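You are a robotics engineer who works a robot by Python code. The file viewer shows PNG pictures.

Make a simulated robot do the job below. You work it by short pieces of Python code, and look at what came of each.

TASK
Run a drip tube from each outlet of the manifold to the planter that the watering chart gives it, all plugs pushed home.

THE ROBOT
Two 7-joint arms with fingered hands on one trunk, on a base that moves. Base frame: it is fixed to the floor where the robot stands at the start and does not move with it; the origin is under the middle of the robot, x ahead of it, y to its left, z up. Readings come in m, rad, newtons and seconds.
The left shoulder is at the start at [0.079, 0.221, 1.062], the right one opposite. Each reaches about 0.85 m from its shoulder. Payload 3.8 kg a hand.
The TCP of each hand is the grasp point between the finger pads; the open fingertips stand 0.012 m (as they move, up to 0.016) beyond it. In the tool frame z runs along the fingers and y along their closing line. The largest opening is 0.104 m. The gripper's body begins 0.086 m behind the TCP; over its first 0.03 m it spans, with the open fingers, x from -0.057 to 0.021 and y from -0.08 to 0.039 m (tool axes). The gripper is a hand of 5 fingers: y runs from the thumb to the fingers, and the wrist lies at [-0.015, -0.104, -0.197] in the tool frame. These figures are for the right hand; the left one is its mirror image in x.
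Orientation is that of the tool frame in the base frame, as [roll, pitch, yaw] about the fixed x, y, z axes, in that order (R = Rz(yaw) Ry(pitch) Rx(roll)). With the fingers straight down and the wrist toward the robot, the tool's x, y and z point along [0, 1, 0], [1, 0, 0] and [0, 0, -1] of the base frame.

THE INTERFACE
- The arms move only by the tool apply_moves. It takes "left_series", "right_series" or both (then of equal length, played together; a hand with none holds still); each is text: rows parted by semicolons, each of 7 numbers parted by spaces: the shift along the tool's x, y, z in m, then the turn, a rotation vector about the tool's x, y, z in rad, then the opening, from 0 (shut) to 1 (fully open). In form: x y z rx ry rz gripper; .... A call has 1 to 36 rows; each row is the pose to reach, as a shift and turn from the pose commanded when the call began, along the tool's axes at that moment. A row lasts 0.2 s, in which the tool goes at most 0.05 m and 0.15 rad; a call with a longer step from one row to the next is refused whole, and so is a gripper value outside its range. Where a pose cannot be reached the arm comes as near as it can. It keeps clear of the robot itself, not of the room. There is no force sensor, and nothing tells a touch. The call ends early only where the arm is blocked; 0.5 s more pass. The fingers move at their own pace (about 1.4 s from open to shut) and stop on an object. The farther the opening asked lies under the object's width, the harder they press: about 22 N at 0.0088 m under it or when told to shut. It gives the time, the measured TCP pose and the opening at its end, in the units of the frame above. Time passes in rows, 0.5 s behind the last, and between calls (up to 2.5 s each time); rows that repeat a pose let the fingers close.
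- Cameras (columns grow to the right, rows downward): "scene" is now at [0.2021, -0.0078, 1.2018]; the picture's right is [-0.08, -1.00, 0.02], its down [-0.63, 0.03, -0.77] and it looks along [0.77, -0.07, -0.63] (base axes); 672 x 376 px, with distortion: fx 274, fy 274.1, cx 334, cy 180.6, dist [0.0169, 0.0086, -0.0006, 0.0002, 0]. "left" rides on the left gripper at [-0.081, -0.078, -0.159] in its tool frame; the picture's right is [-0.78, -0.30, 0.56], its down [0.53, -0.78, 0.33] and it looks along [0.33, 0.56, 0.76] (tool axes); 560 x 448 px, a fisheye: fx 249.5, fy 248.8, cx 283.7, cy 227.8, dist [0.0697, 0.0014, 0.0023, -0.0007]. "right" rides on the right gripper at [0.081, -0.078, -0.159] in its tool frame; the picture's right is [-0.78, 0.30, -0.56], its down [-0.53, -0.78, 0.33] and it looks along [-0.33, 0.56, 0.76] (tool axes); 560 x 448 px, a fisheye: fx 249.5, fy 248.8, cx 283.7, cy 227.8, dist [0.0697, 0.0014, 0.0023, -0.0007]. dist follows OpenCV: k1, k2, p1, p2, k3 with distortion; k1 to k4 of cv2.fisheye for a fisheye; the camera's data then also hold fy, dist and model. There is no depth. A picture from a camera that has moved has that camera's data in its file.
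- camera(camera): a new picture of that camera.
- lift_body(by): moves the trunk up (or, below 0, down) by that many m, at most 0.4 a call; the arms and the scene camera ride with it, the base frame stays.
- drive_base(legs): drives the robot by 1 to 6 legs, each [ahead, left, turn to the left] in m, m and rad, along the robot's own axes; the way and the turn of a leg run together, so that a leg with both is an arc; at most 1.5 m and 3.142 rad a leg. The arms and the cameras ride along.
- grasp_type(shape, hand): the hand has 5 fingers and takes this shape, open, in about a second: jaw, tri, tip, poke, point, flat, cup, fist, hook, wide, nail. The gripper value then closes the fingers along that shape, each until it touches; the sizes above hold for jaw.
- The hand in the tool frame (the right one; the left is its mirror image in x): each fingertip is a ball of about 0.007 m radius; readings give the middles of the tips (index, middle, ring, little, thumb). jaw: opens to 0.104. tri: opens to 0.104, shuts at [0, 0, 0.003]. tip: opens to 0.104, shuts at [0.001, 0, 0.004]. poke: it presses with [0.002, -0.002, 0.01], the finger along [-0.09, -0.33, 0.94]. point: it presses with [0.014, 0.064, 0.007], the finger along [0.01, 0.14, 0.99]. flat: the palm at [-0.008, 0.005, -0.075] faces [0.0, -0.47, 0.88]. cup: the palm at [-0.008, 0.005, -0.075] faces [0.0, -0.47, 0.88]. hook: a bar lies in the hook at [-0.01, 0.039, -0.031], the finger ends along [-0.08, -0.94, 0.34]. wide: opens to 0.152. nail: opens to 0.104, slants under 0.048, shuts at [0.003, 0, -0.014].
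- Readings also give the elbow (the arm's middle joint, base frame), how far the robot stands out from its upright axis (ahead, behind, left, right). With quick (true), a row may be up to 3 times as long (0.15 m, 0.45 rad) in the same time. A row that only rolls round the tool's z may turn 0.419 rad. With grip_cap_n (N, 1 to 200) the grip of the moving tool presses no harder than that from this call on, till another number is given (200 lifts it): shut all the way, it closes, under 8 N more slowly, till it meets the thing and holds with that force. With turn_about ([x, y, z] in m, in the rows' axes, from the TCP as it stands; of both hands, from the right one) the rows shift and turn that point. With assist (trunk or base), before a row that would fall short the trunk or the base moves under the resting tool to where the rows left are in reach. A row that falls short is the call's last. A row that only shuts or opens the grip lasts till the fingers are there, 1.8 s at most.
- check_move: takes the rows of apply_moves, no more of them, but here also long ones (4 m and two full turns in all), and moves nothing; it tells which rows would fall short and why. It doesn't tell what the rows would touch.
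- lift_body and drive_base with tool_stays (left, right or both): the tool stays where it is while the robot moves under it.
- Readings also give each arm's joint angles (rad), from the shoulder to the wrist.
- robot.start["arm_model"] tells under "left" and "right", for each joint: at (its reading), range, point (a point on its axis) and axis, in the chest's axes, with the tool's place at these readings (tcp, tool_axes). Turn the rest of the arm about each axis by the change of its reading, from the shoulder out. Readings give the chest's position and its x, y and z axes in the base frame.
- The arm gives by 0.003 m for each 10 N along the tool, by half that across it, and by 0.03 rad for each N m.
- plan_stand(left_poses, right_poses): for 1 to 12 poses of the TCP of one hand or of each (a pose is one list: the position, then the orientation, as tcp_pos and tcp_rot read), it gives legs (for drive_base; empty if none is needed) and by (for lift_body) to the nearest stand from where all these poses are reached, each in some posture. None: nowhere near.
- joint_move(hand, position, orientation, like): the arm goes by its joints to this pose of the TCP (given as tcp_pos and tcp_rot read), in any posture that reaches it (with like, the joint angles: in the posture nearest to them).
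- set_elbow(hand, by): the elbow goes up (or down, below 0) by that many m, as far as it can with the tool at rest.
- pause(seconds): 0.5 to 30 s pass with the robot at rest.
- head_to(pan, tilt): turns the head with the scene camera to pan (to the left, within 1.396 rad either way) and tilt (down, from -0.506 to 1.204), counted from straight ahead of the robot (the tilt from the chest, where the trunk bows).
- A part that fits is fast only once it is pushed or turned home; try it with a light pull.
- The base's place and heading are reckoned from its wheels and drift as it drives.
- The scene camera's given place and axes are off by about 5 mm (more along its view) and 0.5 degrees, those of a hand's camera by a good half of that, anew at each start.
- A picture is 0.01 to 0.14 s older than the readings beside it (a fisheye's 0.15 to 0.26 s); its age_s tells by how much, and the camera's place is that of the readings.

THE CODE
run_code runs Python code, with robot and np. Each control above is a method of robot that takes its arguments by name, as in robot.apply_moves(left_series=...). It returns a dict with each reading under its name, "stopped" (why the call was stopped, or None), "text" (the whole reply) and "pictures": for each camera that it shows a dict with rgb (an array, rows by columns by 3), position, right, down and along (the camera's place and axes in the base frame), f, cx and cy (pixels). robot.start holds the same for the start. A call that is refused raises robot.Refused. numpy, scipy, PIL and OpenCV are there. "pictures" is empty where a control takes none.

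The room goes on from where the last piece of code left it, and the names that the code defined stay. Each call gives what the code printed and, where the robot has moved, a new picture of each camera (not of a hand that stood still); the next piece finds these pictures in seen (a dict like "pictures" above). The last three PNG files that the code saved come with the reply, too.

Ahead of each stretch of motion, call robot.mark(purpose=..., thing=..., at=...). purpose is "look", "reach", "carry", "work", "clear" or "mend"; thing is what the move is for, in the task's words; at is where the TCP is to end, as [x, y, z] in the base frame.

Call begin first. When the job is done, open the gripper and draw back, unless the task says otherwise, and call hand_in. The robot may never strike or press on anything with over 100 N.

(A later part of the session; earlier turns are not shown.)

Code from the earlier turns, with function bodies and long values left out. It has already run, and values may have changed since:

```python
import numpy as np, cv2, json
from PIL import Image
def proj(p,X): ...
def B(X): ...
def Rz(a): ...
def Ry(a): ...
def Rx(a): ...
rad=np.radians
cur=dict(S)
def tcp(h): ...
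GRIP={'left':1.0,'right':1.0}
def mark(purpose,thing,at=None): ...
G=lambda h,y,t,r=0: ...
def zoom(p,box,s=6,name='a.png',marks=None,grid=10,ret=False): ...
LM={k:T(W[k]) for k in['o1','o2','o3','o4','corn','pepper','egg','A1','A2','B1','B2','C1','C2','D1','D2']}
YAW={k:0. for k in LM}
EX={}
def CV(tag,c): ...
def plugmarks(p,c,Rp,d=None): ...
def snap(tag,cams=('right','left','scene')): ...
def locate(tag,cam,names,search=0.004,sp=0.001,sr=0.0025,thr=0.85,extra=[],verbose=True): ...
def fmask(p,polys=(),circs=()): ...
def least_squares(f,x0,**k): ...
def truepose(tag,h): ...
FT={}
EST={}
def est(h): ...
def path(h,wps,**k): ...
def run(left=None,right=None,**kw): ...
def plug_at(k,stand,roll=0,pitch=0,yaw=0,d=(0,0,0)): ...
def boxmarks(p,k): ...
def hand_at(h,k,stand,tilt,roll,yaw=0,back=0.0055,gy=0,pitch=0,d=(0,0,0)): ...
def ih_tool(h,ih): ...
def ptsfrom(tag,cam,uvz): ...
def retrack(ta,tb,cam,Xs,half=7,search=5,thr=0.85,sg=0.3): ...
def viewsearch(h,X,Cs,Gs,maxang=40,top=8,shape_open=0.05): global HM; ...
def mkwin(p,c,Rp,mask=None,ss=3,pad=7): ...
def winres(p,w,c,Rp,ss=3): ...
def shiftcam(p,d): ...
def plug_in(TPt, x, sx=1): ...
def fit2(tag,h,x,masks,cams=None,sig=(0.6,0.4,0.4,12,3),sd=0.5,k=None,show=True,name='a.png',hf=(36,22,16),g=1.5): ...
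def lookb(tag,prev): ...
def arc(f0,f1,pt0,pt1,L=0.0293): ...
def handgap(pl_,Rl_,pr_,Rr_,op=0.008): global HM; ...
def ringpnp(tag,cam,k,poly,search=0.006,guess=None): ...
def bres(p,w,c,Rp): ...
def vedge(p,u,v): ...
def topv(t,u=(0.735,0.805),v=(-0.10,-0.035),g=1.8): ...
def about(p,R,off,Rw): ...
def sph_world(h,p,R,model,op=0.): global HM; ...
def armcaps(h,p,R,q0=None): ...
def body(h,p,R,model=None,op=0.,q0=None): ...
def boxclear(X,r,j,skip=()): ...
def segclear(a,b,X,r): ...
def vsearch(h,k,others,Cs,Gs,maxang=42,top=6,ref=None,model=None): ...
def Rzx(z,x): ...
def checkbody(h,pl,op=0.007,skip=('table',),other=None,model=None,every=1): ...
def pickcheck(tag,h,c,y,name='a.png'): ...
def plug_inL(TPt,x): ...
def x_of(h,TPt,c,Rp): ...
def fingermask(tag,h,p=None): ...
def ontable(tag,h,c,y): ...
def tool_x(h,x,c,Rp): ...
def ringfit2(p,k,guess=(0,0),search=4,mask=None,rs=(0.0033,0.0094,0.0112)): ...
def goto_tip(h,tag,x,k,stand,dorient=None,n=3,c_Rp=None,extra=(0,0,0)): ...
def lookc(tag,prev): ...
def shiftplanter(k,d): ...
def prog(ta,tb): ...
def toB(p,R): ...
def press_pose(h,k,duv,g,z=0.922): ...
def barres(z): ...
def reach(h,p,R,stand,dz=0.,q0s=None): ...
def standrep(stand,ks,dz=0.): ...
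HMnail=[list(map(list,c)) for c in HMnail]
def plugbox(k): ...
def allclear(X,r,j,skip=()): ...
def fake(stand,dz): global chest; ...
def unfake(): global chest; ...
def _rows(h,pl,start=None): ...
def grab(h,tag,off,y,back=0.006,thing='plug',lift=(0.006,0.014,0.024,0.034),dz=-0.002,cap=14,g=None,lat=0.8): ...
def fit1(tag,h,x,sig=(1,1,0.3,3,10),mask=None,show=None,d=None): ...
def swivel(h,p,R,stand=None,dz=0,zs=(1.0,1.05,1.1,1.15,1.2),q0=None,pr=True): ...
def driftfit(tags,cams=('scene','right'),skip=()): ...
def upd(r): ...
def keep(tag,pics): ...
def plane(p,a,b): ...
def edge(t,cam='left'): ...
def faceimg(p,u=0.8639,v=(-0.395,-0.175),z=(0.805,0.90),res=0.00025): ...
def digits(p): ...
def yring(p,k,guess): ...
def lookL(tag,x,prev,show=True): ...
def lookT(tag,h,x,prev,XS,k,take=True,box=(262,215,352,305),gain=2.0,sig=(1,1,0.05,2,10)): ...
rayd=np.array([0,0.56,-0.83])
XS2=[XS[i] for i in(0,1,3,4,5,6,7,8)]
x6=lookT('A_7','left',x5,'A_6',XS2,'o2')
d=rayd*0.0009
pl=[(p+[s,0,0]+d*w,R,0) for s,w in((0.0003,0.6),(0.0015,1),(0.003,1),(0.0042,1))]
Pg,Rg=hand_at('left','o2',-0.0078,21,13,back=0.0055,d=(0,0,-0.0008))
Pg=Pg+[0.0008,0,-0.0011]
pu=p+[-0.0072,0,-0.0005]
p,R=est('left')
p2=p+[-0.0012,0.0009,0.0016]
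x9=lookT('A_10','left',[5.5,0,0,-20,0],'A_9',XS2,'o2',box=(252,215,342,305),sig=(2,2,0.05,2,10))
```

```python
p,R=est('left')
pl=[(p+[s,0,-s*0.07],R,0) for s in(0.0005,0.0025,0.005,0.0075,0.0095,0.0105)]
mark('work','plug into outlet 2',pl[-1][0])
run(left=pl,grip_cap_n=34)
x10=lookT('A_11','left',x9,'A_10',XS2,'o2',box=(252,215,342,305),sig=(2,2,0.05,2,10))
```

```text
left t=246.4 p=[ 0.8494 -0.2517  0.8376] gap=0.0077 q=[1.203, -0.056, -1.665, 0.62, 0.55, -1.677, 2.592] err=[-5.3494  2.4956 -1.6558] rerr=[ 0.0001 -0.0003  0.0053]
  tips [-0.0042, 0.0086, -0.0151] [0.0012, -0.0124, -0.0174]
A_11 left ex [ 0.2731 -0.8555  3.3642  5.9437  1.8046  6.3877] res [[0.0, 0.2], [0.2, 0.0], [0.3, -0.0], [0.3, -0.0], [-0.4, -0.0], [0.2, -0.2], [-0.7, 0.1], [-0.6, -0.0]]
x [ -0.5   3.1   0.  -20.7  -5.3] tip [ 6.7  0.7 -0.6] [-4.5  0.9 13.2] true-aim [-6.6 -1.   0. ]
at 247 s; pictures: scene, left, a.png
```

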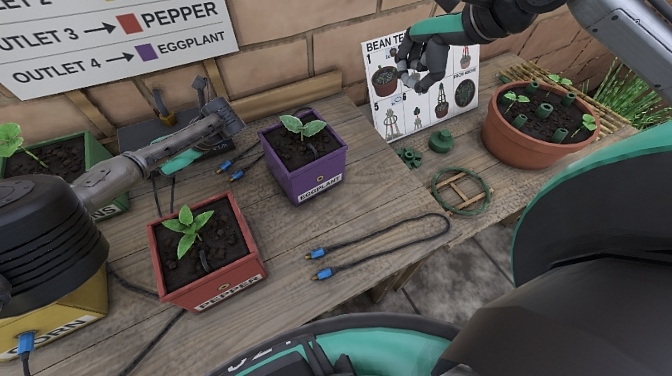

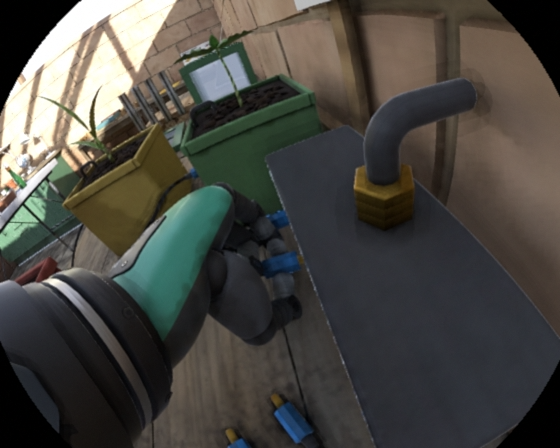

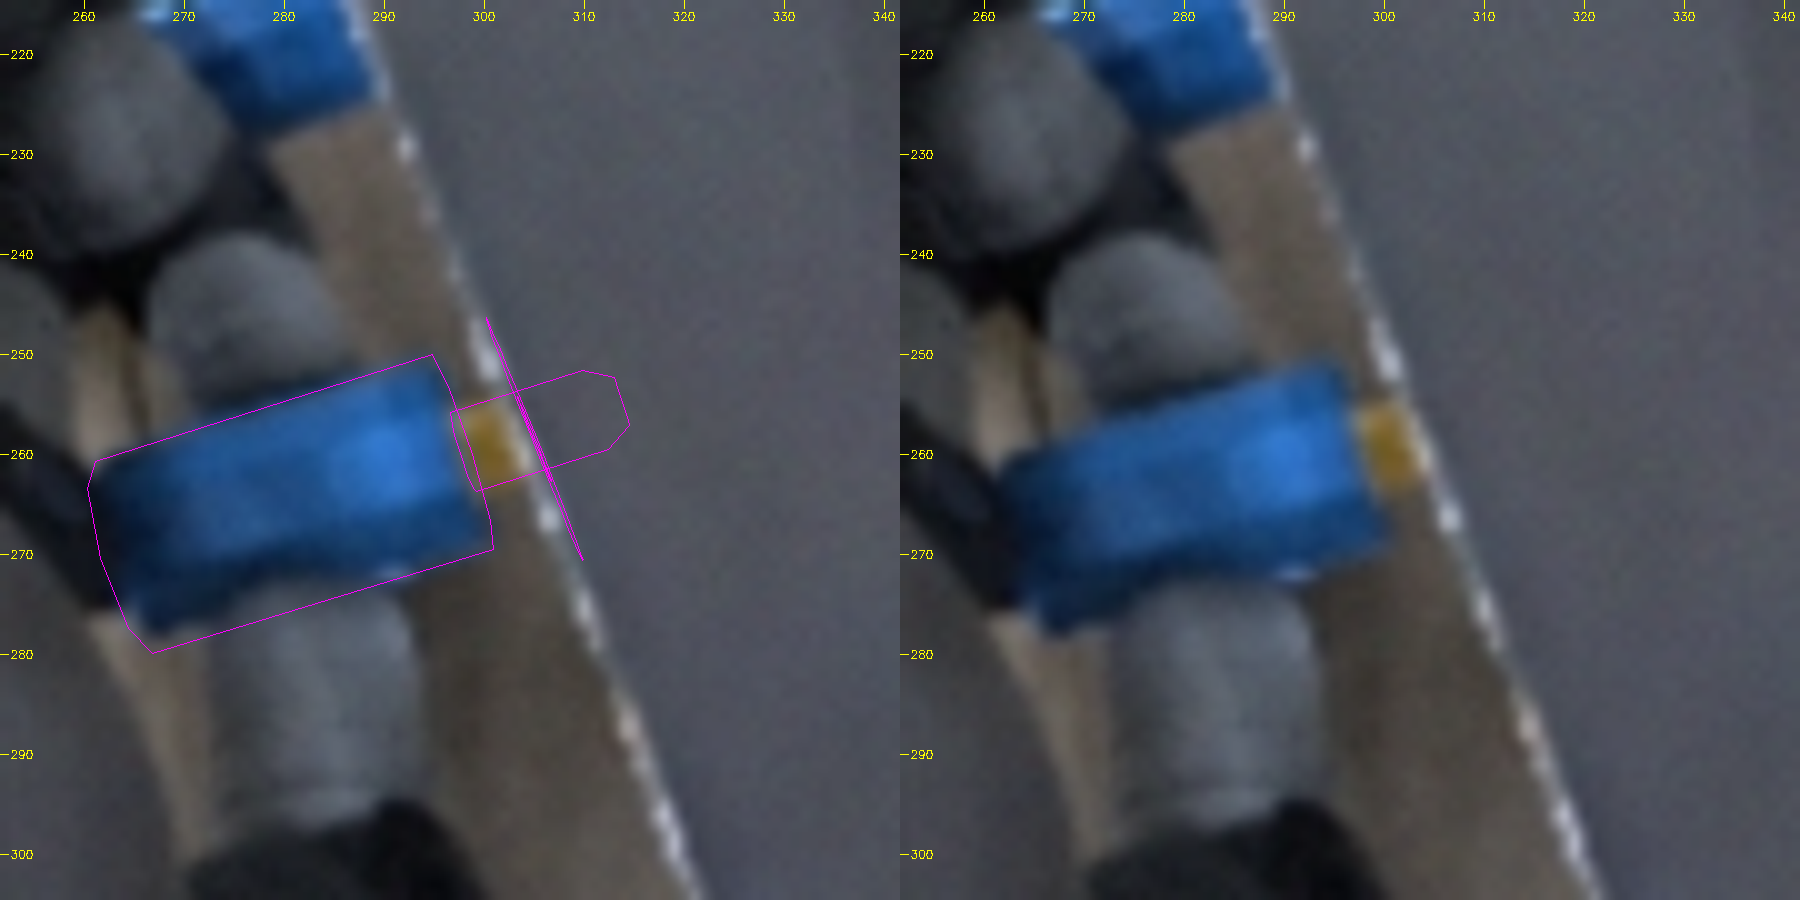

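```python
LM['tmp']=np.array([0.842,-0.2595,0.854]);YAW['tmp']=0.
oth=[tcp('left')]
Cs=[(u,v,z) for u in(0.44,0.48,0.52,0.56) for v in(-0.58,-0.54,-0.50,-0.46,-0.42) for z in(0.96,1.0,1.04,1.08)]
Gs=[(y,t,r) for y in(70,90,110,130) for t in(0,15,30,45) for r in(-30,-15,0,15,30)]
vsearch('right','tmp',oth,Cs,Gs,maxang=50,top=14,ref=(np.array([0.52,-0.50,0.9]),G('right',100,15)))
```

```text
(np.float64(6.08), [0.44, -0.58, 0.96], (110, 45, -30), 'ang 11 st 33 vis 0.007 gap 0.164', (0.0313, 'egg', 'little'), [0.564, -0.476, 0.852], [-0.4, 0.5, -0.1, 1.9, 1.9, -0.8, -0.9])
(np.float64(6.2), [0.44, -0.54, 0.96], (110, 45, -30), 'ang 11 st 31 vis 0.007 gap 0.150', (0.0278, 'egg', 'little'), [0.564, -0.436, 0.852], [-0.3, 0.6, -0.2, 1.9, 1.9, -0.6, -0.9])
(np.float64(6.35), [0.44, -0.5, 0.96], (110, 30, -30), 'ang 13 st 28 vis 0.005 gap 0.138', (0.0201, 'eggrim', 'ring'), [0.584, -0.438, 0.845], [-0.0, 1.0, -0.8, 2.1, 1.3, 0.0, -0.2])
(np.float64(6.57), [0.44, -0.58, 1.0], (110, 45, -30), 'ang 6 st 27 vis 0.007 gap 0.150', (0.0273, 'eggrim', 'little'), [0.564, -0.476, 0.892], [-0.4, 0.5, -0.0, 2.0, 1.8, -0.8, -0.8])
(np.float64(6.66), [0.48, -0.58, 1.0], (110, 30, 0), 'ang 39 st 27 vis 0.007 gap 0.205', (0.0259, 'table', 'thumb'), [0.55, -0.545, 0.822], [-0.3, 0.8, -0.1, 2.1, 1.2, -0.9, -0.1])
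(np.float64(6.84), [0.44, -0.46, 0.96], (90, 45, -30), 'ang 11 st 24 vis 0.004 gap 0.126', (0.0228, 'eggrim', 'middle'), [0.592, -0.405, 0.852], [-0.3, 0.6, -0.5, 2.0, 0.7, 0.0, 0.3])
(np.float64(6.85), [0.44, -0.54, 1.0], (110, 30, -15), 'ang 24 st 24 vis 0.005 gap 0.173', (0.0422, 'eggrim', 'ring'), [0.551, -0.49, 0.848], [-0.5, 0.8, -0.1, 2.2, 1.2, -0.6, -0.2])
(np.float64(6.85), [0.48, -0.54, 1.0], (110, 30, 0), 'ang 38 st 24 vis 0.006 gap 0.182', (0.0259, 'table', 'thumb'), [0.55, -0.505, 0.822], [-0.3, 0.8, -0.2, 2.1, 1.1, -0.8, 0.1])
(np.float64(7.35), [0.44, -0.58, 1.04], (110, 45, -15), 'ang 17 st 22 vis 0.006 gap 0.172', (0.0518, 'eggrim', 'little'), [0.533, -0.487, 0.896], [-0.5, 0.6, 0.1, 2.2, 1.6, -0.9, -0.4])
(np.float64(7.36), [0.44, -0.5, 1.0], (110, 15, -15), 'ang 28 st 20 vis 0.004 gap 0.160', (0.0314, 'eggrim', 'index'), [0.566, -0.494, 0.852], [-0.4, 0.8, -0.2, 2.3, 0.6, -0.6, 0.2])
(np.float64(7.36), [0.48, -0.58, 1.04], (110, 45, 0), 'ang 29 st 22 vis 0.006 gap 0.180', (0.0432, 'eggrim', 'ring'), [0.534, -0.501, 0.87], [-0.4, 0.7, -0.0, 2.1, 1.4, -1.0, -0.0])
(np.float64(7.36), [0.48, -0.5, 1.0], (110, 30, 0), 'ang 36 st 20 vis 0.004 gap 0.164', (0.0259, 'table', 'thumb'), [0.55, -0.465, 0.822], [-0.2, 0.8, -0.4, 2.1, 0.9, -0.8, 0.2])
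(np.float64(7.44), [0.52, -0.58, 1.04], (110, 45, 15), 'ang 41 st 22 vis 0.006 gap 0.190', (0.0393, 'eggrim', 'index'), [0.531, -0.517, 0.856], [-0.2, 0.8, -0.1, 2.1, 1.4, -1.1, 0.2])
(np.float64(7.55), [0.56, -0.58, 1.04], (90, 45, 30), 'ang 49 st 22 vis 0.007 gap 0.204', (0.034, 'egg', 'index'), [0.543, -0.525, 0.854], [-0.2, 0.9, -0.2, 2.1, 1.3, -1.1, 0.8])
at 247 s; pictures: none, as the robot has not moved
```

```python
p,R=est('left');pu=p+[-0.0062,0,0.0008]
EST.pop('right',None)
Pr,Rr=np.array([0.545,-0.497,0.858]),G('right',108,29,-14)
PLr=path('right',[([0.555,-0.60,0.97],G('right',97,20,-6),0),(Pr,Rr,0)],vmax=0.035)
checkbody('right',PLr,every=2,other=body('left',*tcp('left')))
mark('mend','plug in outlet 2',pu)
run(left=[(p+[-0.003,0,0.0005],R,0),(pu,R,0),(pu,R,0.15)],grip_cap_n=18)
p3=pu+[-0.0048,0,0.0012]
PLl=path('left',[(p3,R,0.15)],n=3);PLl+=[PLl[-1]]*(len(PLr)-3)
mark('look','plug in outlet 2',Pr)
run(left=PLl,right=PLr)
snap('A_12');FT['A_12']={a:np.array(cur[a+'_fingertips']) for a in('left','right')}
x11=lookT('A_12','left',[5.5,1,0,-20,0],'A_10',XS2,'o2',take=False,box=(252,215,342,305),sig=(2,2,0.05,2,10))
locate('A_12','right',['o3','o4','D1','D2','egg'],search=0.006)
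q=CV('A_12','right');u=np.round(proj(q,B(LM['tmp']))).astype(int)
zoom(dict(q,rgb=np.clip(q['rgb']*2.0,0,255).astype(np.uint8)),(u[0]-35,u[1]-30,u[0]+55,u[1]+30),14,marks=plugmarks(q,*plug_at('o2',-0.0067)),name='b.png')
```

```text
1 [ 0.609 -0.682  1.054] [-0.24  1.12  0.49  2.33  1.18 -1.33  0.58] e0.000 (0.131, 'eggplant', 'index') 0.272
3 [ 0.585 -0.646  1.017] [-0.38  0.94  0.5   2.44  1.11 -1.25  0.47] e0.000 (0.0911, 'eggplant', 'index') 0.242
5 [ 0.561 -0.605  0.975] [-0.54  0.78  0.44  2.49  1.06 -1.09  0.32] e0.000 (0.0676, 'eggplant', 'index') 0.215
7 [ 0.551 -0.563  0.929] [-0.59  0.72  0.27  2.45  1.04 -0.91  0.16] e0.000 (0.0525, 'eggrim', 'index') 0.189
9 [ 0.547 -0.52   0.883] [-0.56  0.69  0.06  2.33  1.07 -0.74 -0.03] e0.000 (0.0413, 'eggrim', 'index') 0.174
11 [ 0.545 -0.497  0.858] [-0.52  0.68 -0.05  2.25  1.13 -0.66 -0.15] e0.000 (0.0435, 'eggrim', 'index') 0.173
left t=248.9 p=[ 0.8489 -0.2516  0.8384] gap=0.0160 q=[1.204, -0.028, -1.662, 0.675, 0.546, -1.702, 2.604] err=[ 0.3595  2.5898 -1.6558] rerr=[0.0003 0.0017 0.0033]
  tips [-0.0038, 0.0119, -0.015] [-0.0011, -0.0164, -0.0171]
left t=251.7 p=[ 0.8445 -0.2519  0.8396] gap=0.0154 q=[1.203, -0.009, -1.66, 0.717, 0.546, -1.721, 2.616] err=[ 0.7293  2.3195 -1.6558] rerr=[0.0003 0.0017 0.0033]
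  tips [-0.0038, 0.0119, -0.015] [-0.0007, -0.0155, -0.0167]
right t=251.7 p=[ 0.5431 -0.4934  0.8573] gap=0.0000 q=[-0.524, 0.674, -0.051, 2.253, 1.117, -0.663, -0.143] err=[-1.9432  3.5555 -0.7   ] rerr=[-0.0022  0.0029 -0.0008]
  tips [0.0048, 0.003, -0.0137] [0.0025, -0.0046, -0.0155]
A_12 left ex [-0.4179 -2.1303  2.7476  1.0783 -5.1307  5.1127] res [[-0.2, 0.1], [-0.2, -0.2], [0.1, 0.1], [-0.1, -0.1], [0.1, 0.4], [0.1, -0.2], [0.1, -0.2], [0.1, 0.2]]
x [  5.4   1.5   0.  -19.   -4.9] tip [ 6.8 -1.6  2.1] [-4.8 -1.2 13.2] true-aim [-1.1 -1.3  0.1]
A_12 right  o3(-1.0,-0.0|0.94) o4(-1.1,-0.2|0.99) D1(-0.6,0.0) D2(-1.5,-0.2)
 ex [ 0.5502 -0.7263  0.0993 -0.4162 -0.6662 -1.947 ] res [0.1 0.1 0.4 0.4]
at 253 s; pictures: scene, right, left, a.png, b.png
```

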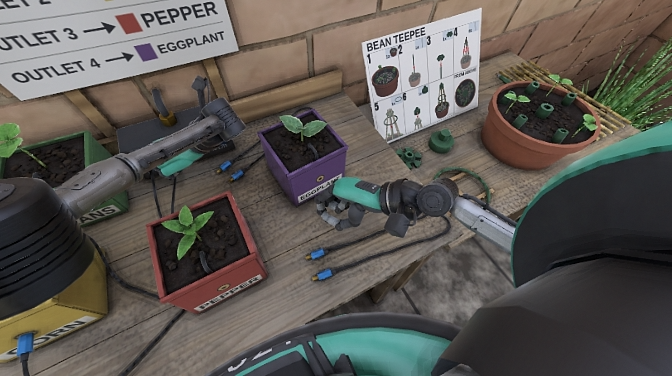

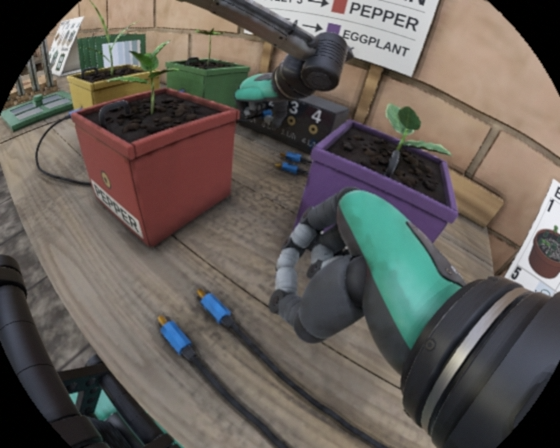

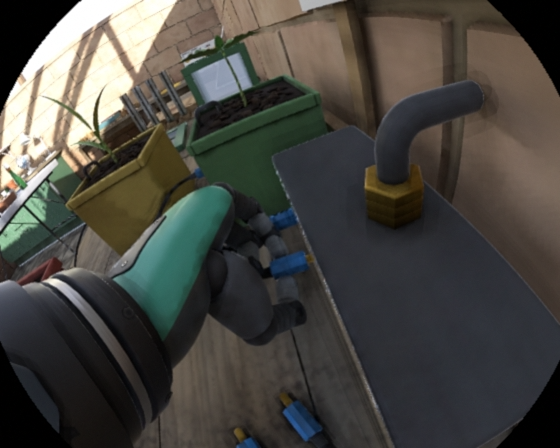

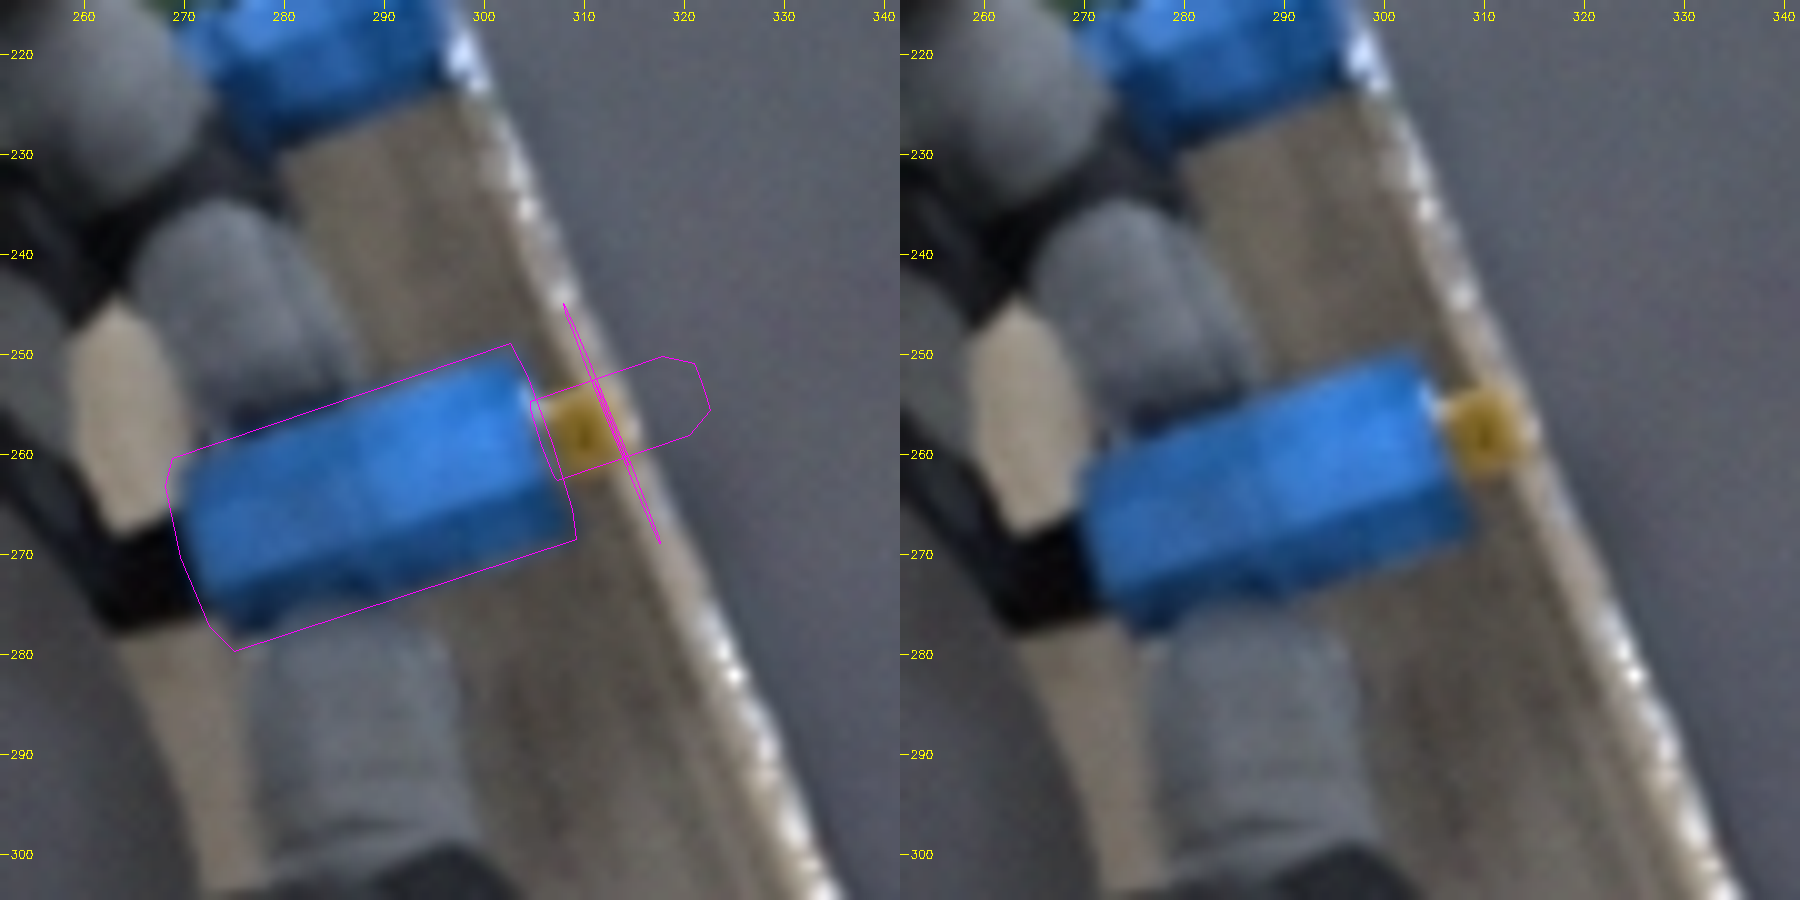

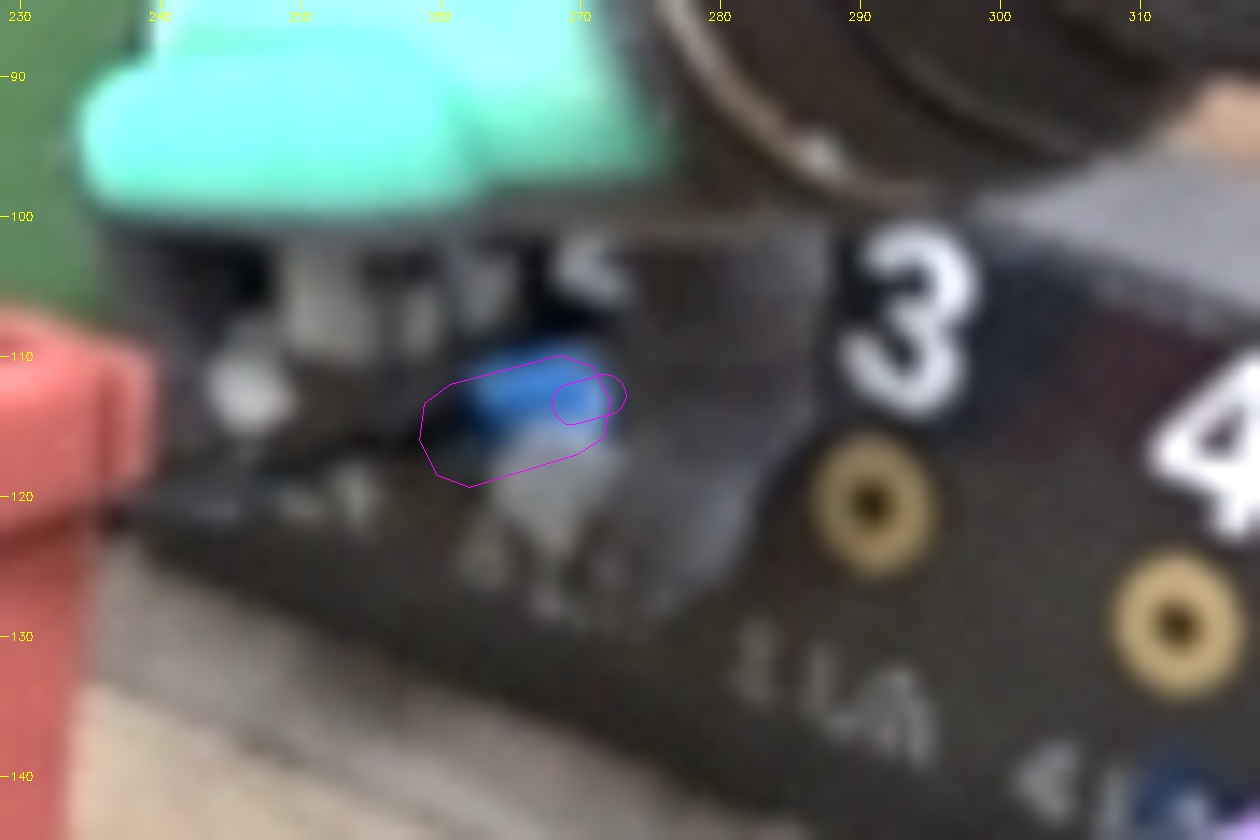

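```python
def plug_piv(k,depth,yaw,pitch,piv=0.0034):
    Rp=Rz(YAW[k]+rad(yaw))@Ry(rad(pitch))@Rx(rad(13));P=LM[k]+Rz(YAW[k])[:,0]*piv;tip=P+Rp[:,0]*(depth-piv);return tip-0.0251*Rp[:,0],Rp
qL,qR=CV('A_12','left'),CV('A_12','right');pp,R=truepose('A_12','left');tt=pp+FT['A_12']['left']@R.T
print('tips',np.round((tt[[0,4]]-LM['o2'])*1000,1),'mid',np.round((tt[[0,4]].mean(0)-LM['o2'])*1000,1))
mL=fingermask('A_12','left')&fmask(qL,polys=[[(300,225),(330,290),(360,290),(360,225)]]);mR=fmask(qR,circs=[(267.5,119,4.2)],polys=[[(272,100),(272,130),(290,130),(290,100)]])
wL=mkwin(qL,*plug_piv('o2',0.0068,0,4),mL);wR=mkwin(qR,*plug_piv('o2',0.0068,0,4),mR)
def res(z):
    c,Rp=plug_piv('o2',z[0]*1e-3,z[1],z[2]);return np.r_[winres(qL,wL,c+np.array([0,0.8,0.6])*z[3]*1e-3,Rp),winres(qR,wR,c,Rp),z[3]/0.7]
s=least_squares(res,[6.8,0,4,0],jac='3-point',max_nfev=15);print(s.x,s.cost)
c,Rp=plug_piv('o2',s.x[0]*1e-3,s.x[1],s.x[2]);print('centre',(c-LM['o2'])*1000,'pinch point on axis',(c-0.0055*Rp[:,0]-LM['o2'])*1000)
circ=lambda q,X,r:proj(q,B(X))+np.c_[np.cos(np.linspace(0,6.3,24)),np.sin(np.linspace(0,6.3,24))]*r/np.linalg.norm(B(X)-q['position'])*252
Image.fromarray(np.hstack([zoom(dict(qR,rgb=np.clip(qR['rgb']*2.0,0,255).astype(np.uint8)),(245,98,290,134),20,marks=m,ret=True) for m in(plugmarks(qR,c,Rp)+[circ(qR,tt[4],0.008),circ(qR,tt[0],0.007)],None)])).save('a.png')
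```

```text
tips [[-23.5  12.1   5. ]
 [-26.8 -14.7  -0.7]] mid [-25.1  -1.3   2.1]
[6.0687 4.8278 9.9809 0.3571] 86.4262331783976
centre [-18.6134  -1.8593   3.8878] pinch point on axis [-24.0109  -2.3151   4.841 ]
at 253 s; pictures: a.png
```

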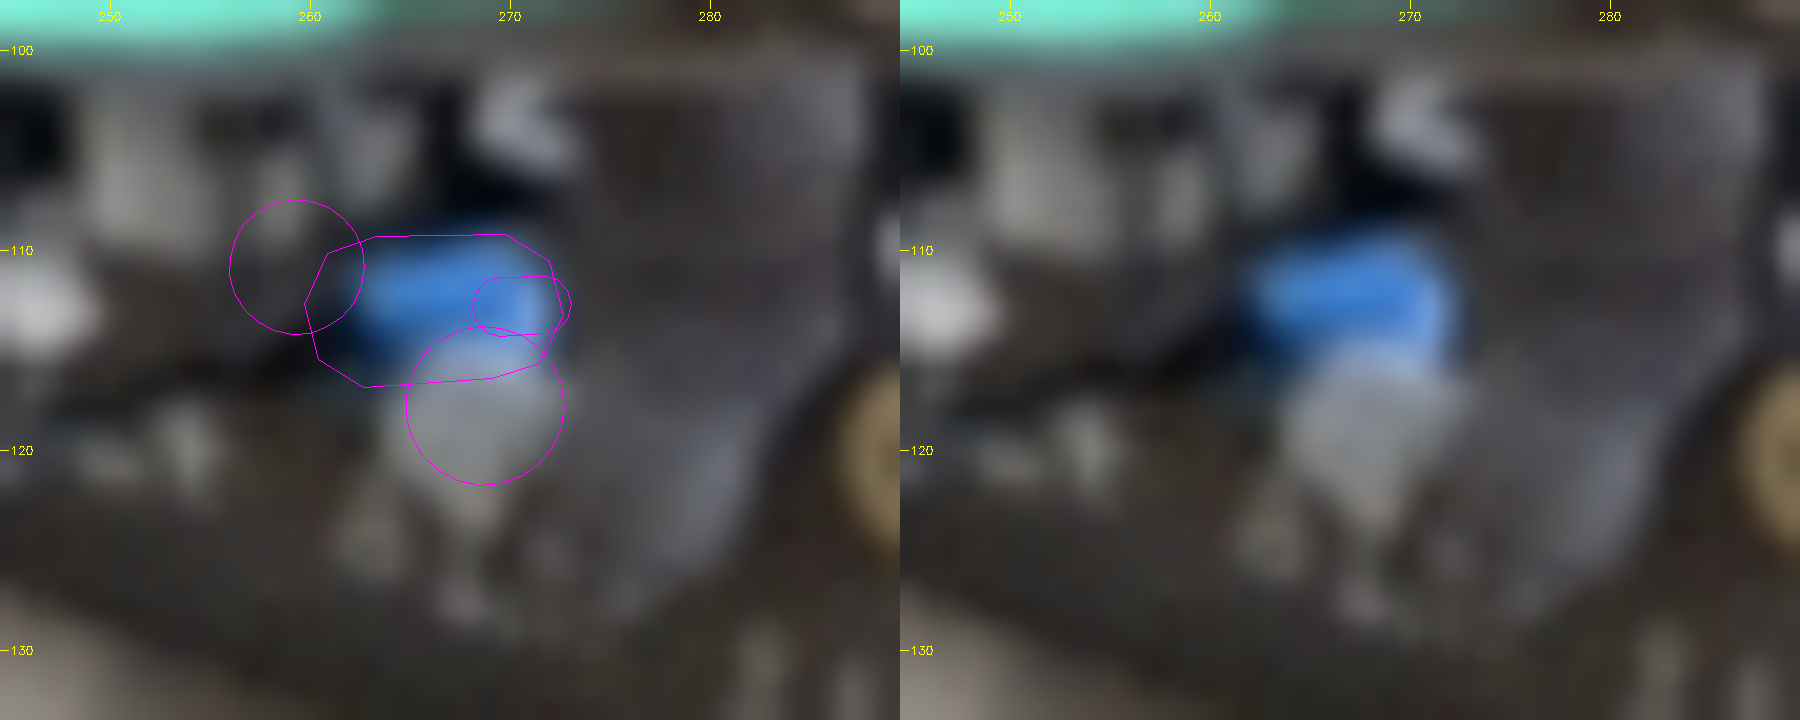

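```python
p,R=est('left');p2=p+[0.0,-0.0004,0.0032]
mark('mend','plug in outlet 2',p2)
run(left=[(p2,R,0.15),(p2,R,0),(p2,R,0)],grip_cap_n=8)
def look2(tag,x,prev,depth=0.0068):
    snap(tag,('left','right'));FT[tag]={a:np.array(cur[a+'_fingertips']) for a in('left','right')}
    x=lookT(tag,'left',x,prev,XS2,'o2',take=False,box=(252,215,342,305),sig=(2,2,0.05,2,10));EX[(tag,'right')]=EX[('A_12','right')]
    qR=CV(tag,'right');pp,R=truepose(tag,'left');tt=pp+FT[tag]['left']@R.T;print('tips mid',np.round((tt[[0,4]].mean(0)-LM['o2'])*1000,1),'tool-y mid',FT[tag]['left'][[0,4],1].mean(),'a',x[1]*0.914-x[2]*0.407)
    Image.fromarray(np.hstack([zoom(dict(qR,rgb=np.clip(qR['rgb']*2.3,0,255).astype(np.uint8)),(245,98,290,134),20,marks=m,ret=True) for m in(plugmarks(qR,*plug_piv('o2',depth,0,0))+[circ(qR,tt[4],0.008)],None)])).save('b.png')
    return x
x12=look2('A_13',[5.5,0,0,-24,0],'A_12')
```

```text
left t=254.2 p=[ 0.8436 -0.2525  0.8432] gap=0.0107 q=[1.208, -0.003, -1.656, 0.733, 0.546, -1.731, 2.616] err=[-0.1089  2.0657 -1.2558] rerr=[0.0003 0.0017 0.0033]
  tips [-0.0039, 0.0108, -0.0137] [-0.0034, -0.0149, -0.0144]
A_13 left ex [ 0.8483  0.0385  2.1712 -1.2387 -4.4136  3.7932] res [[-0.3, -0.2], [0.2, -0.1], [0.1, 0.0], [0.1, -0.1], [-0.0, 0.1], [-0.1, 0.0], [-0.3, -0.0], [0.3, 0.8]]
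x [  5.8   1.    0.  -22.   -6.8] tip [ 6.9 -3.6  3. ] [-6.1  2.2 12.7] true-aim [-1.3 -1.7 -0.2]
tips mid [-23.5  -2.    3.8] tool-y mid -0.0020499999999999997 a 0.9498276235733991
at 255 s; pictures: scene, left, a.png, b.png
```

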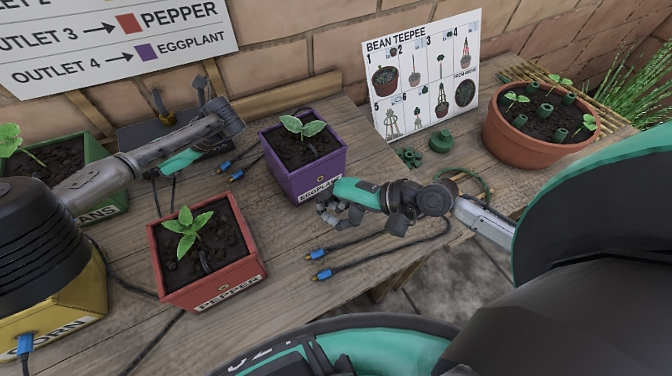

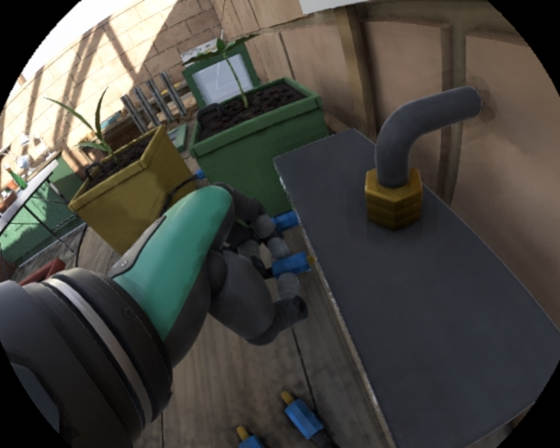

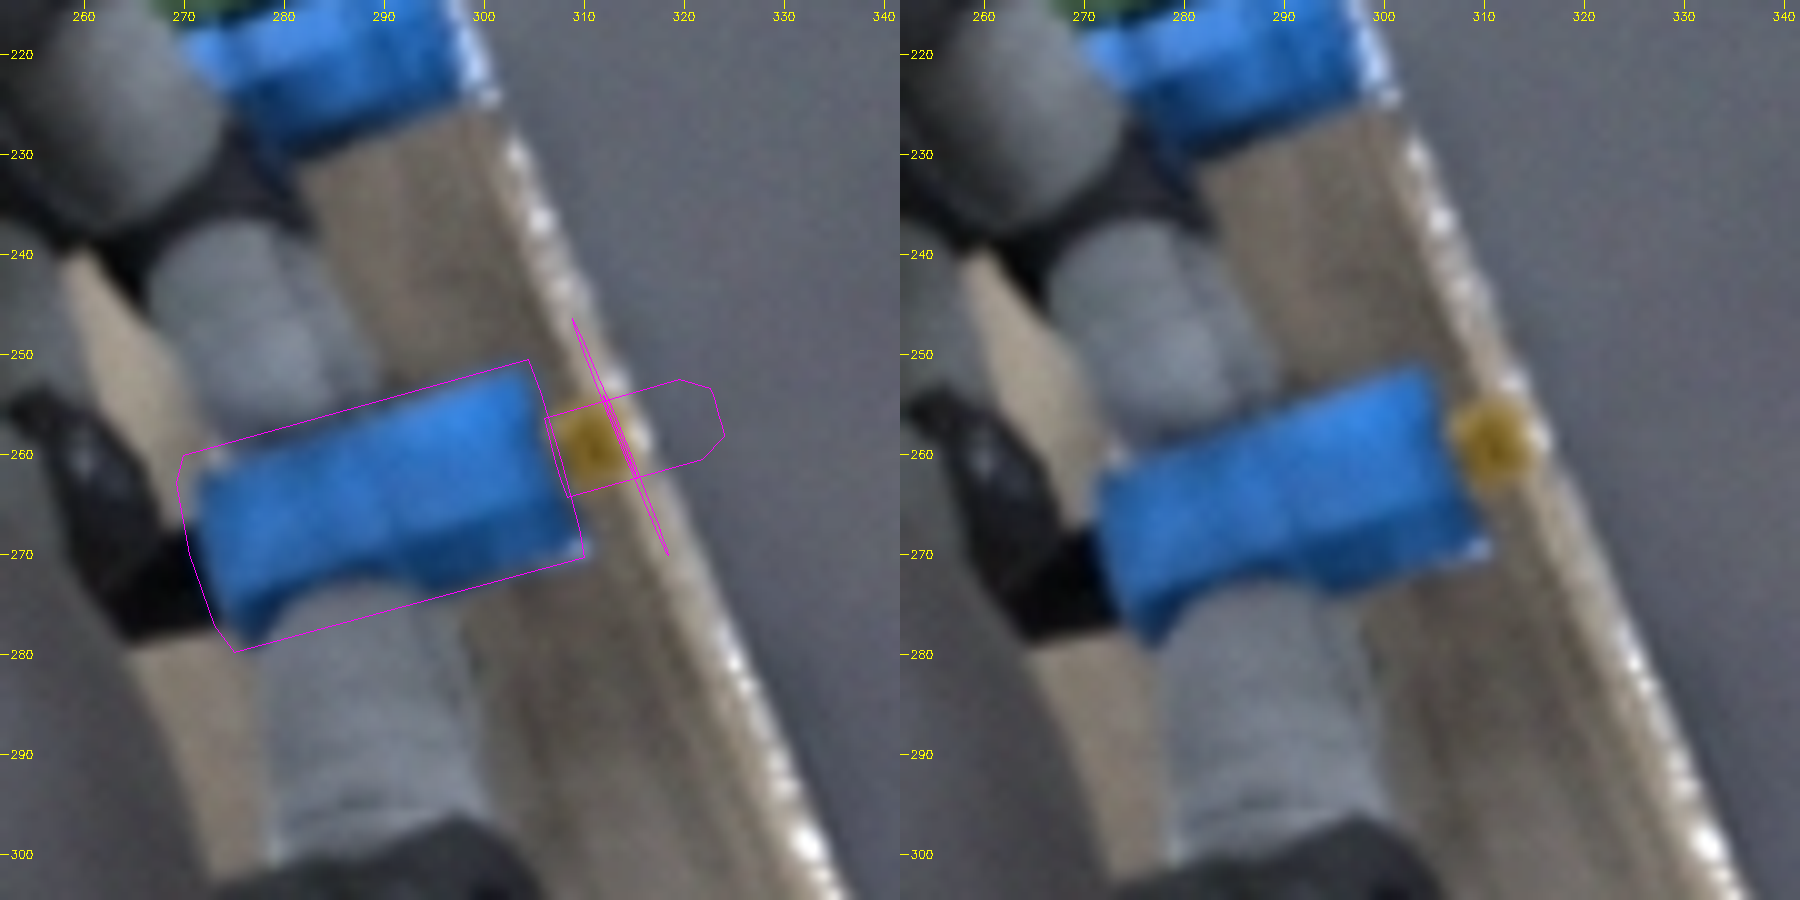

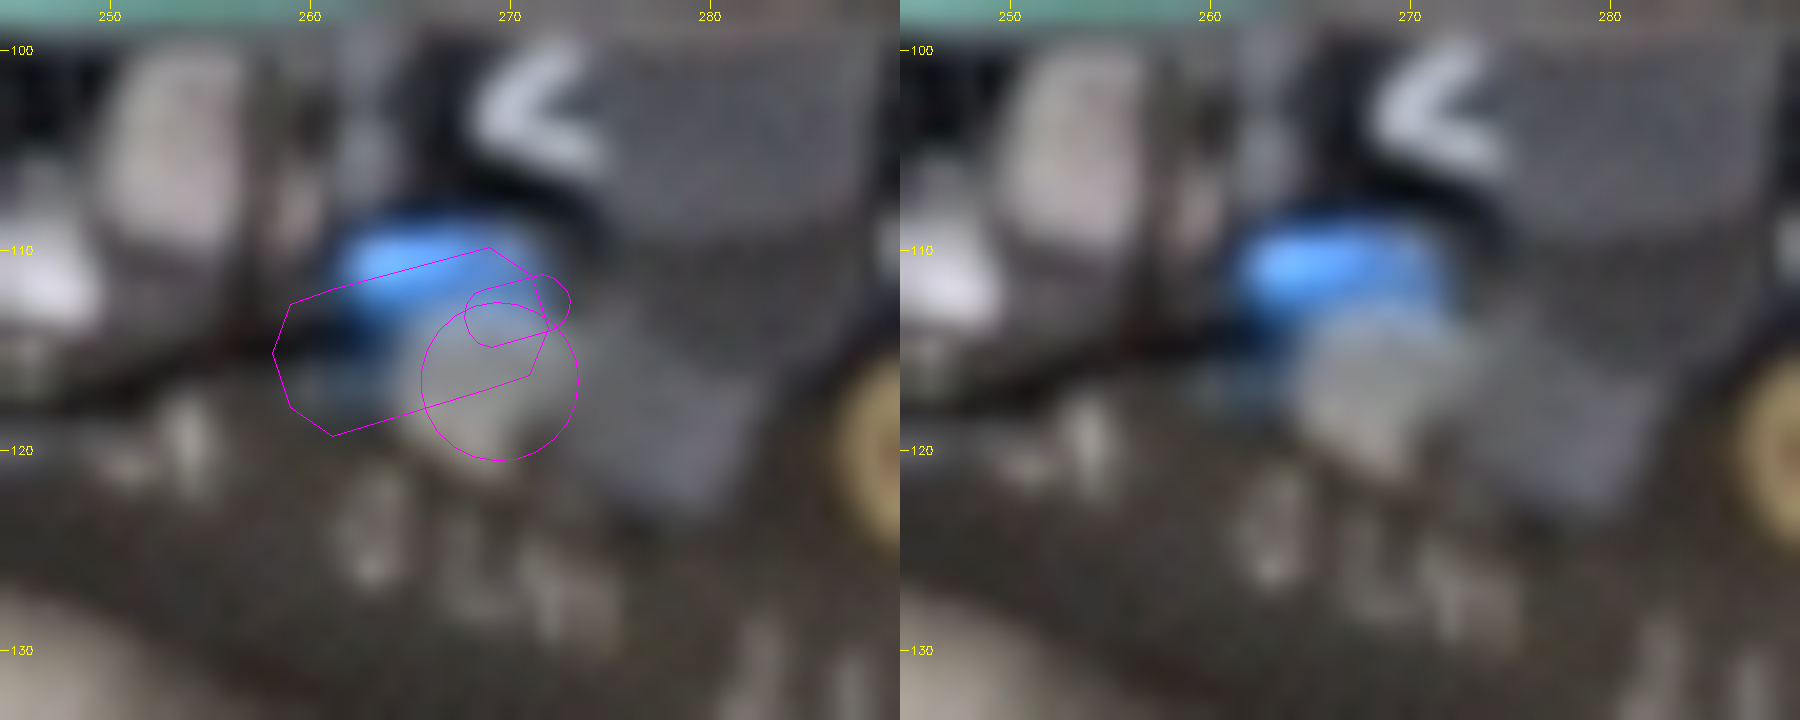

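```python
p,R=est('left');p2=p+[-0.0010,-0.0005,-0.0037]
mark('mend','plug in outlet 2',p2)
run(left=[(p+[-0.0007,0,-0.001],R,0),(p+[-0.0012,-0.0003,-0.0025],R,0),(p2,R,0)],grip_cap_n=16)
x13=look2('A_14',x12,'A_13',0.006)
```

```text
left t=256.5 p=[ 0.8451 -0.2535  0.8418] gap=0.0067 q=[1.204, -0.009, -1.658, 0.723, 0.541, -1.724, 2.616] err=[2.3306 1.5768 1.0442] rerr=[ 0.0046 -0.0027  0.002 ]
  tips [-0.0027, 0.0099, -0.0129] [-0.0009, -0.0134, -0.015]
A_14 left ex [ 0.6303 -2.352   2.7663  2.5312 -1.5752  7.8921] res [[0.5, 0.1], [-0.3, -0.3], [-0.1, -0.0], [-0.0, 0.1], [0.1, 0.1], [0.0, 0.2], [-0.0, 0.1], [-0.2, -0.2]]
x [  4.4   1.3   0.  -24.1  -5.1] tip [ 6.7 -2.8  1.3] [-4.   3.9 13. ] true-aim [ 0.8 -1.8  2.5]
tips mid [-24.   -2.3   2.1] tool-y mid -0.0017499999999999998 a 1.172023102716036
at 257 s; pictures: scene, a.png, b.png
```

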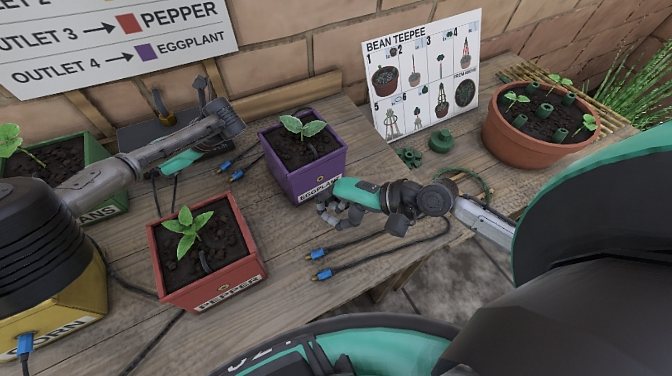

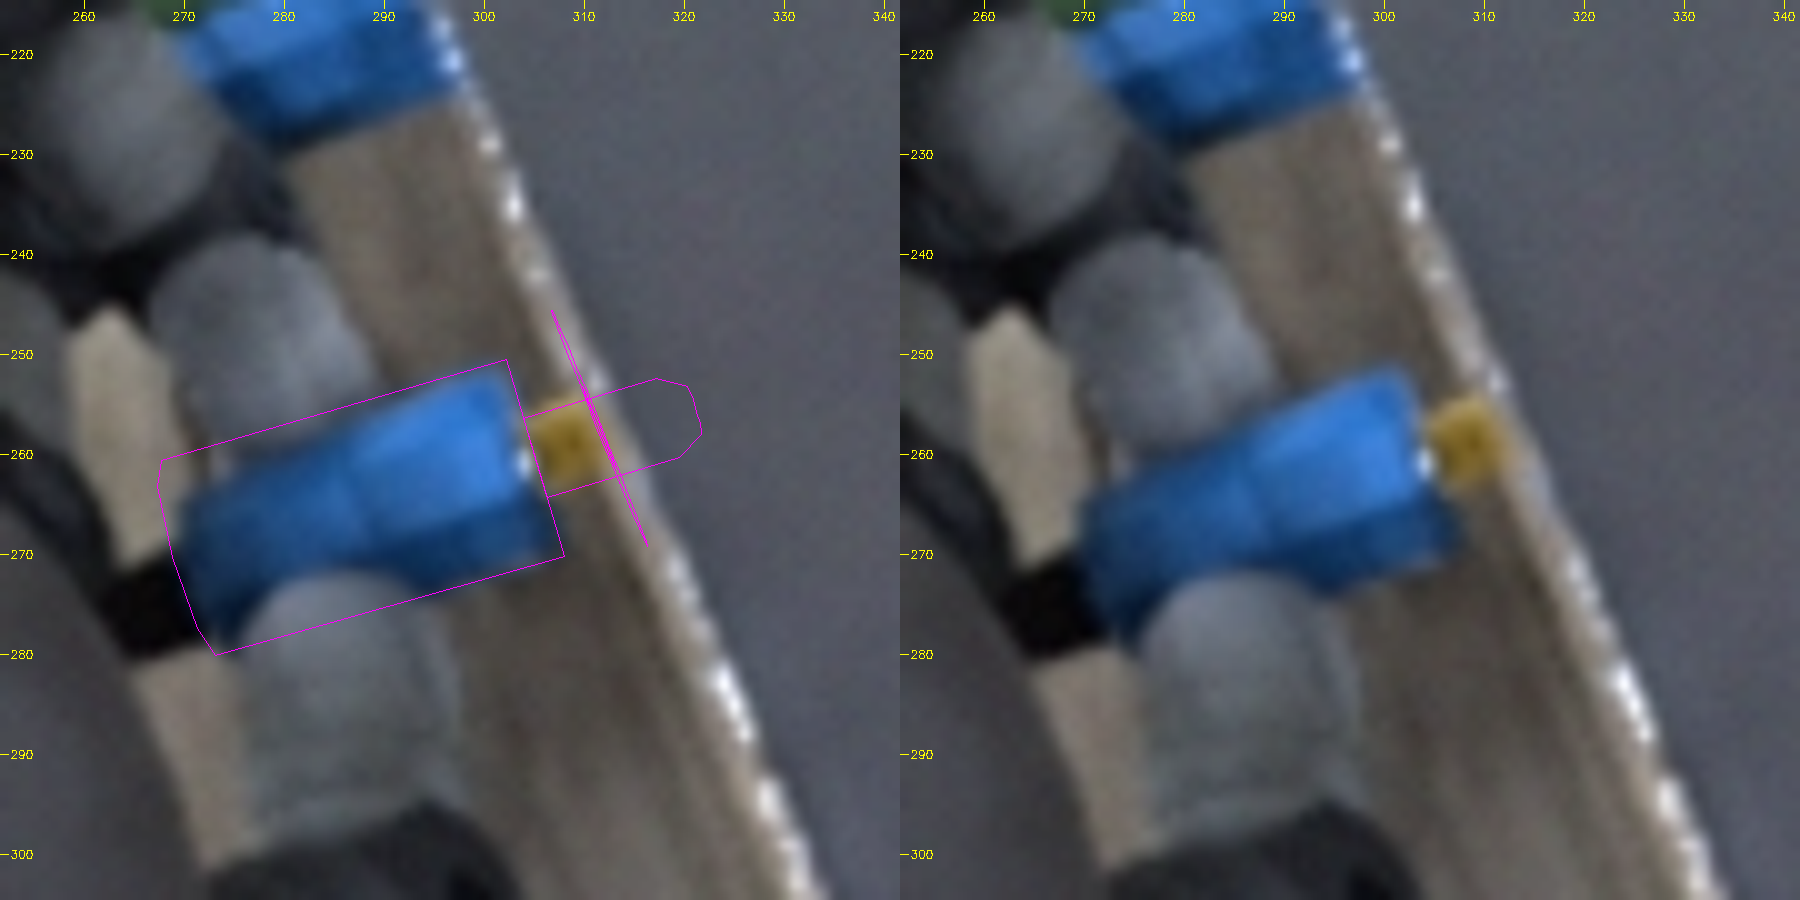

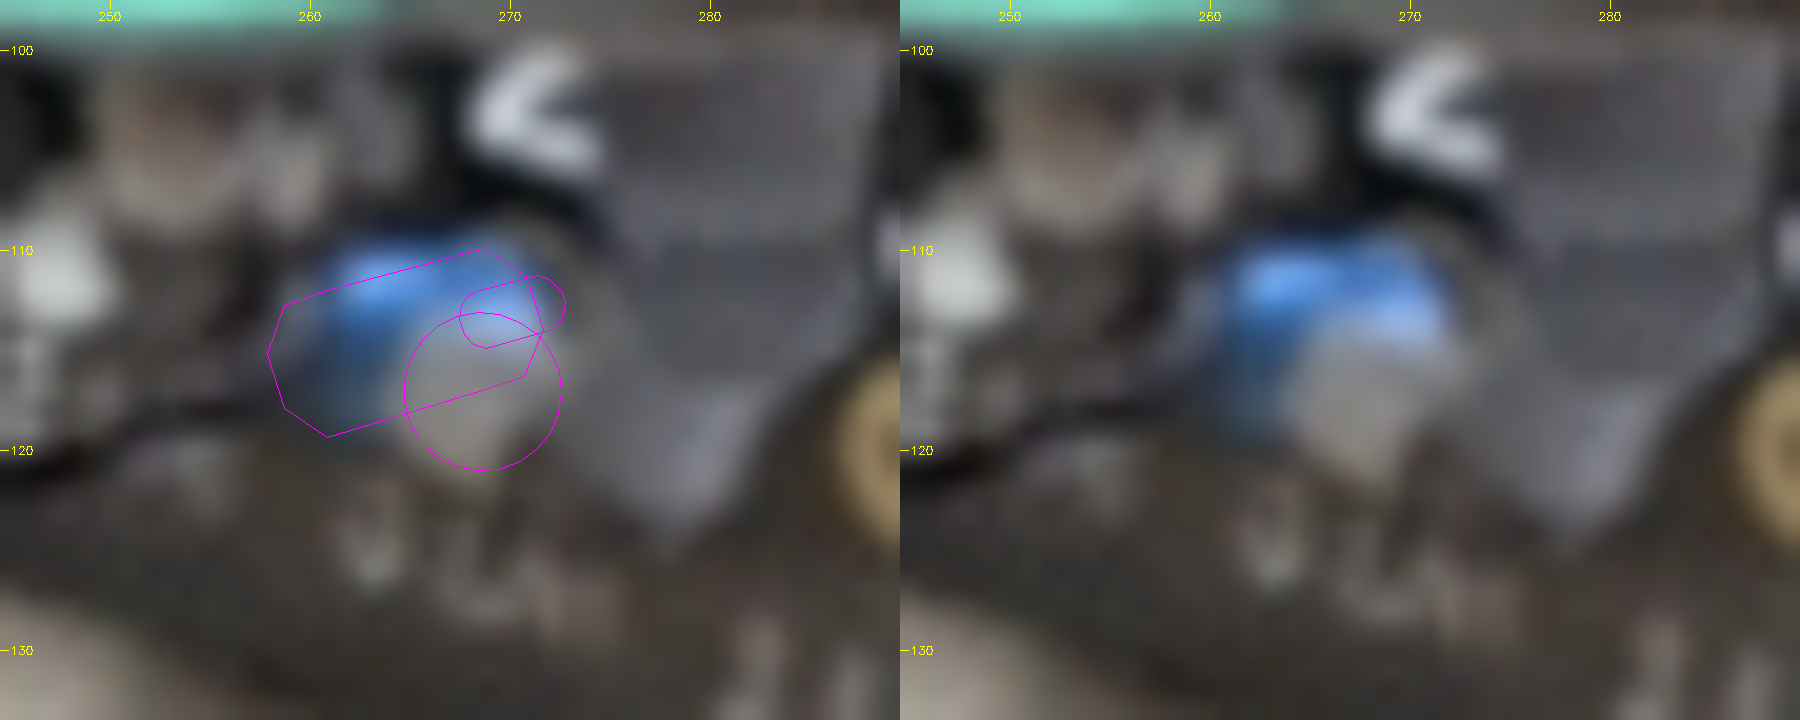

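```python
p,R=est('left')
pl=[(p+[s,0,0],R,0) for s in(0.002,0.004,0.006,0.008)]
mark('work','plug into outlet 2',pl[-1][0])
run(left=pl,grip_cap_n=30)
x14=look2('A_15',x13,'A_14',0.009)
```

```text
left t=258.9 p=[ 0.8469 -0.2542  0.8415] gap=0.0073 q=[1.203, -0.035, -1.658, 0.668, 0.539, -1.703, 2.597] err=[-3.8599  0.9243  0.7442] rerr=[ 0.0028 -0.0016 -0.0017]
  tips [-0.0038, 0.0096, -0.0133] [-0.001, -0.0129, -0.016]
A_15 left ex [-1.1482 -0.3578  1.4977  2.5446  1.4747  2.8419] res [[0.1, 0.4], [0.2, 0.2], [-0.2, -0.0], [0.3, -0.0], [-0.1, 0.0], [0.1, -0.1], [-0.4, -0.3], [-0.3, -0.2]]
x [  2.8  -0.5   0.  -20.9   2.9] tip [ 6.5 -1.   2.9] [ 3.  -0.9 13.3] true-aim [-5.8 -1.8  2. ]
tips mid [-22.3  -2.4   2.6] tool-y mid -0.0016500000000000004 a -0.4608588159479136
at 260 s; pictures: scene, a.png, b.png
```

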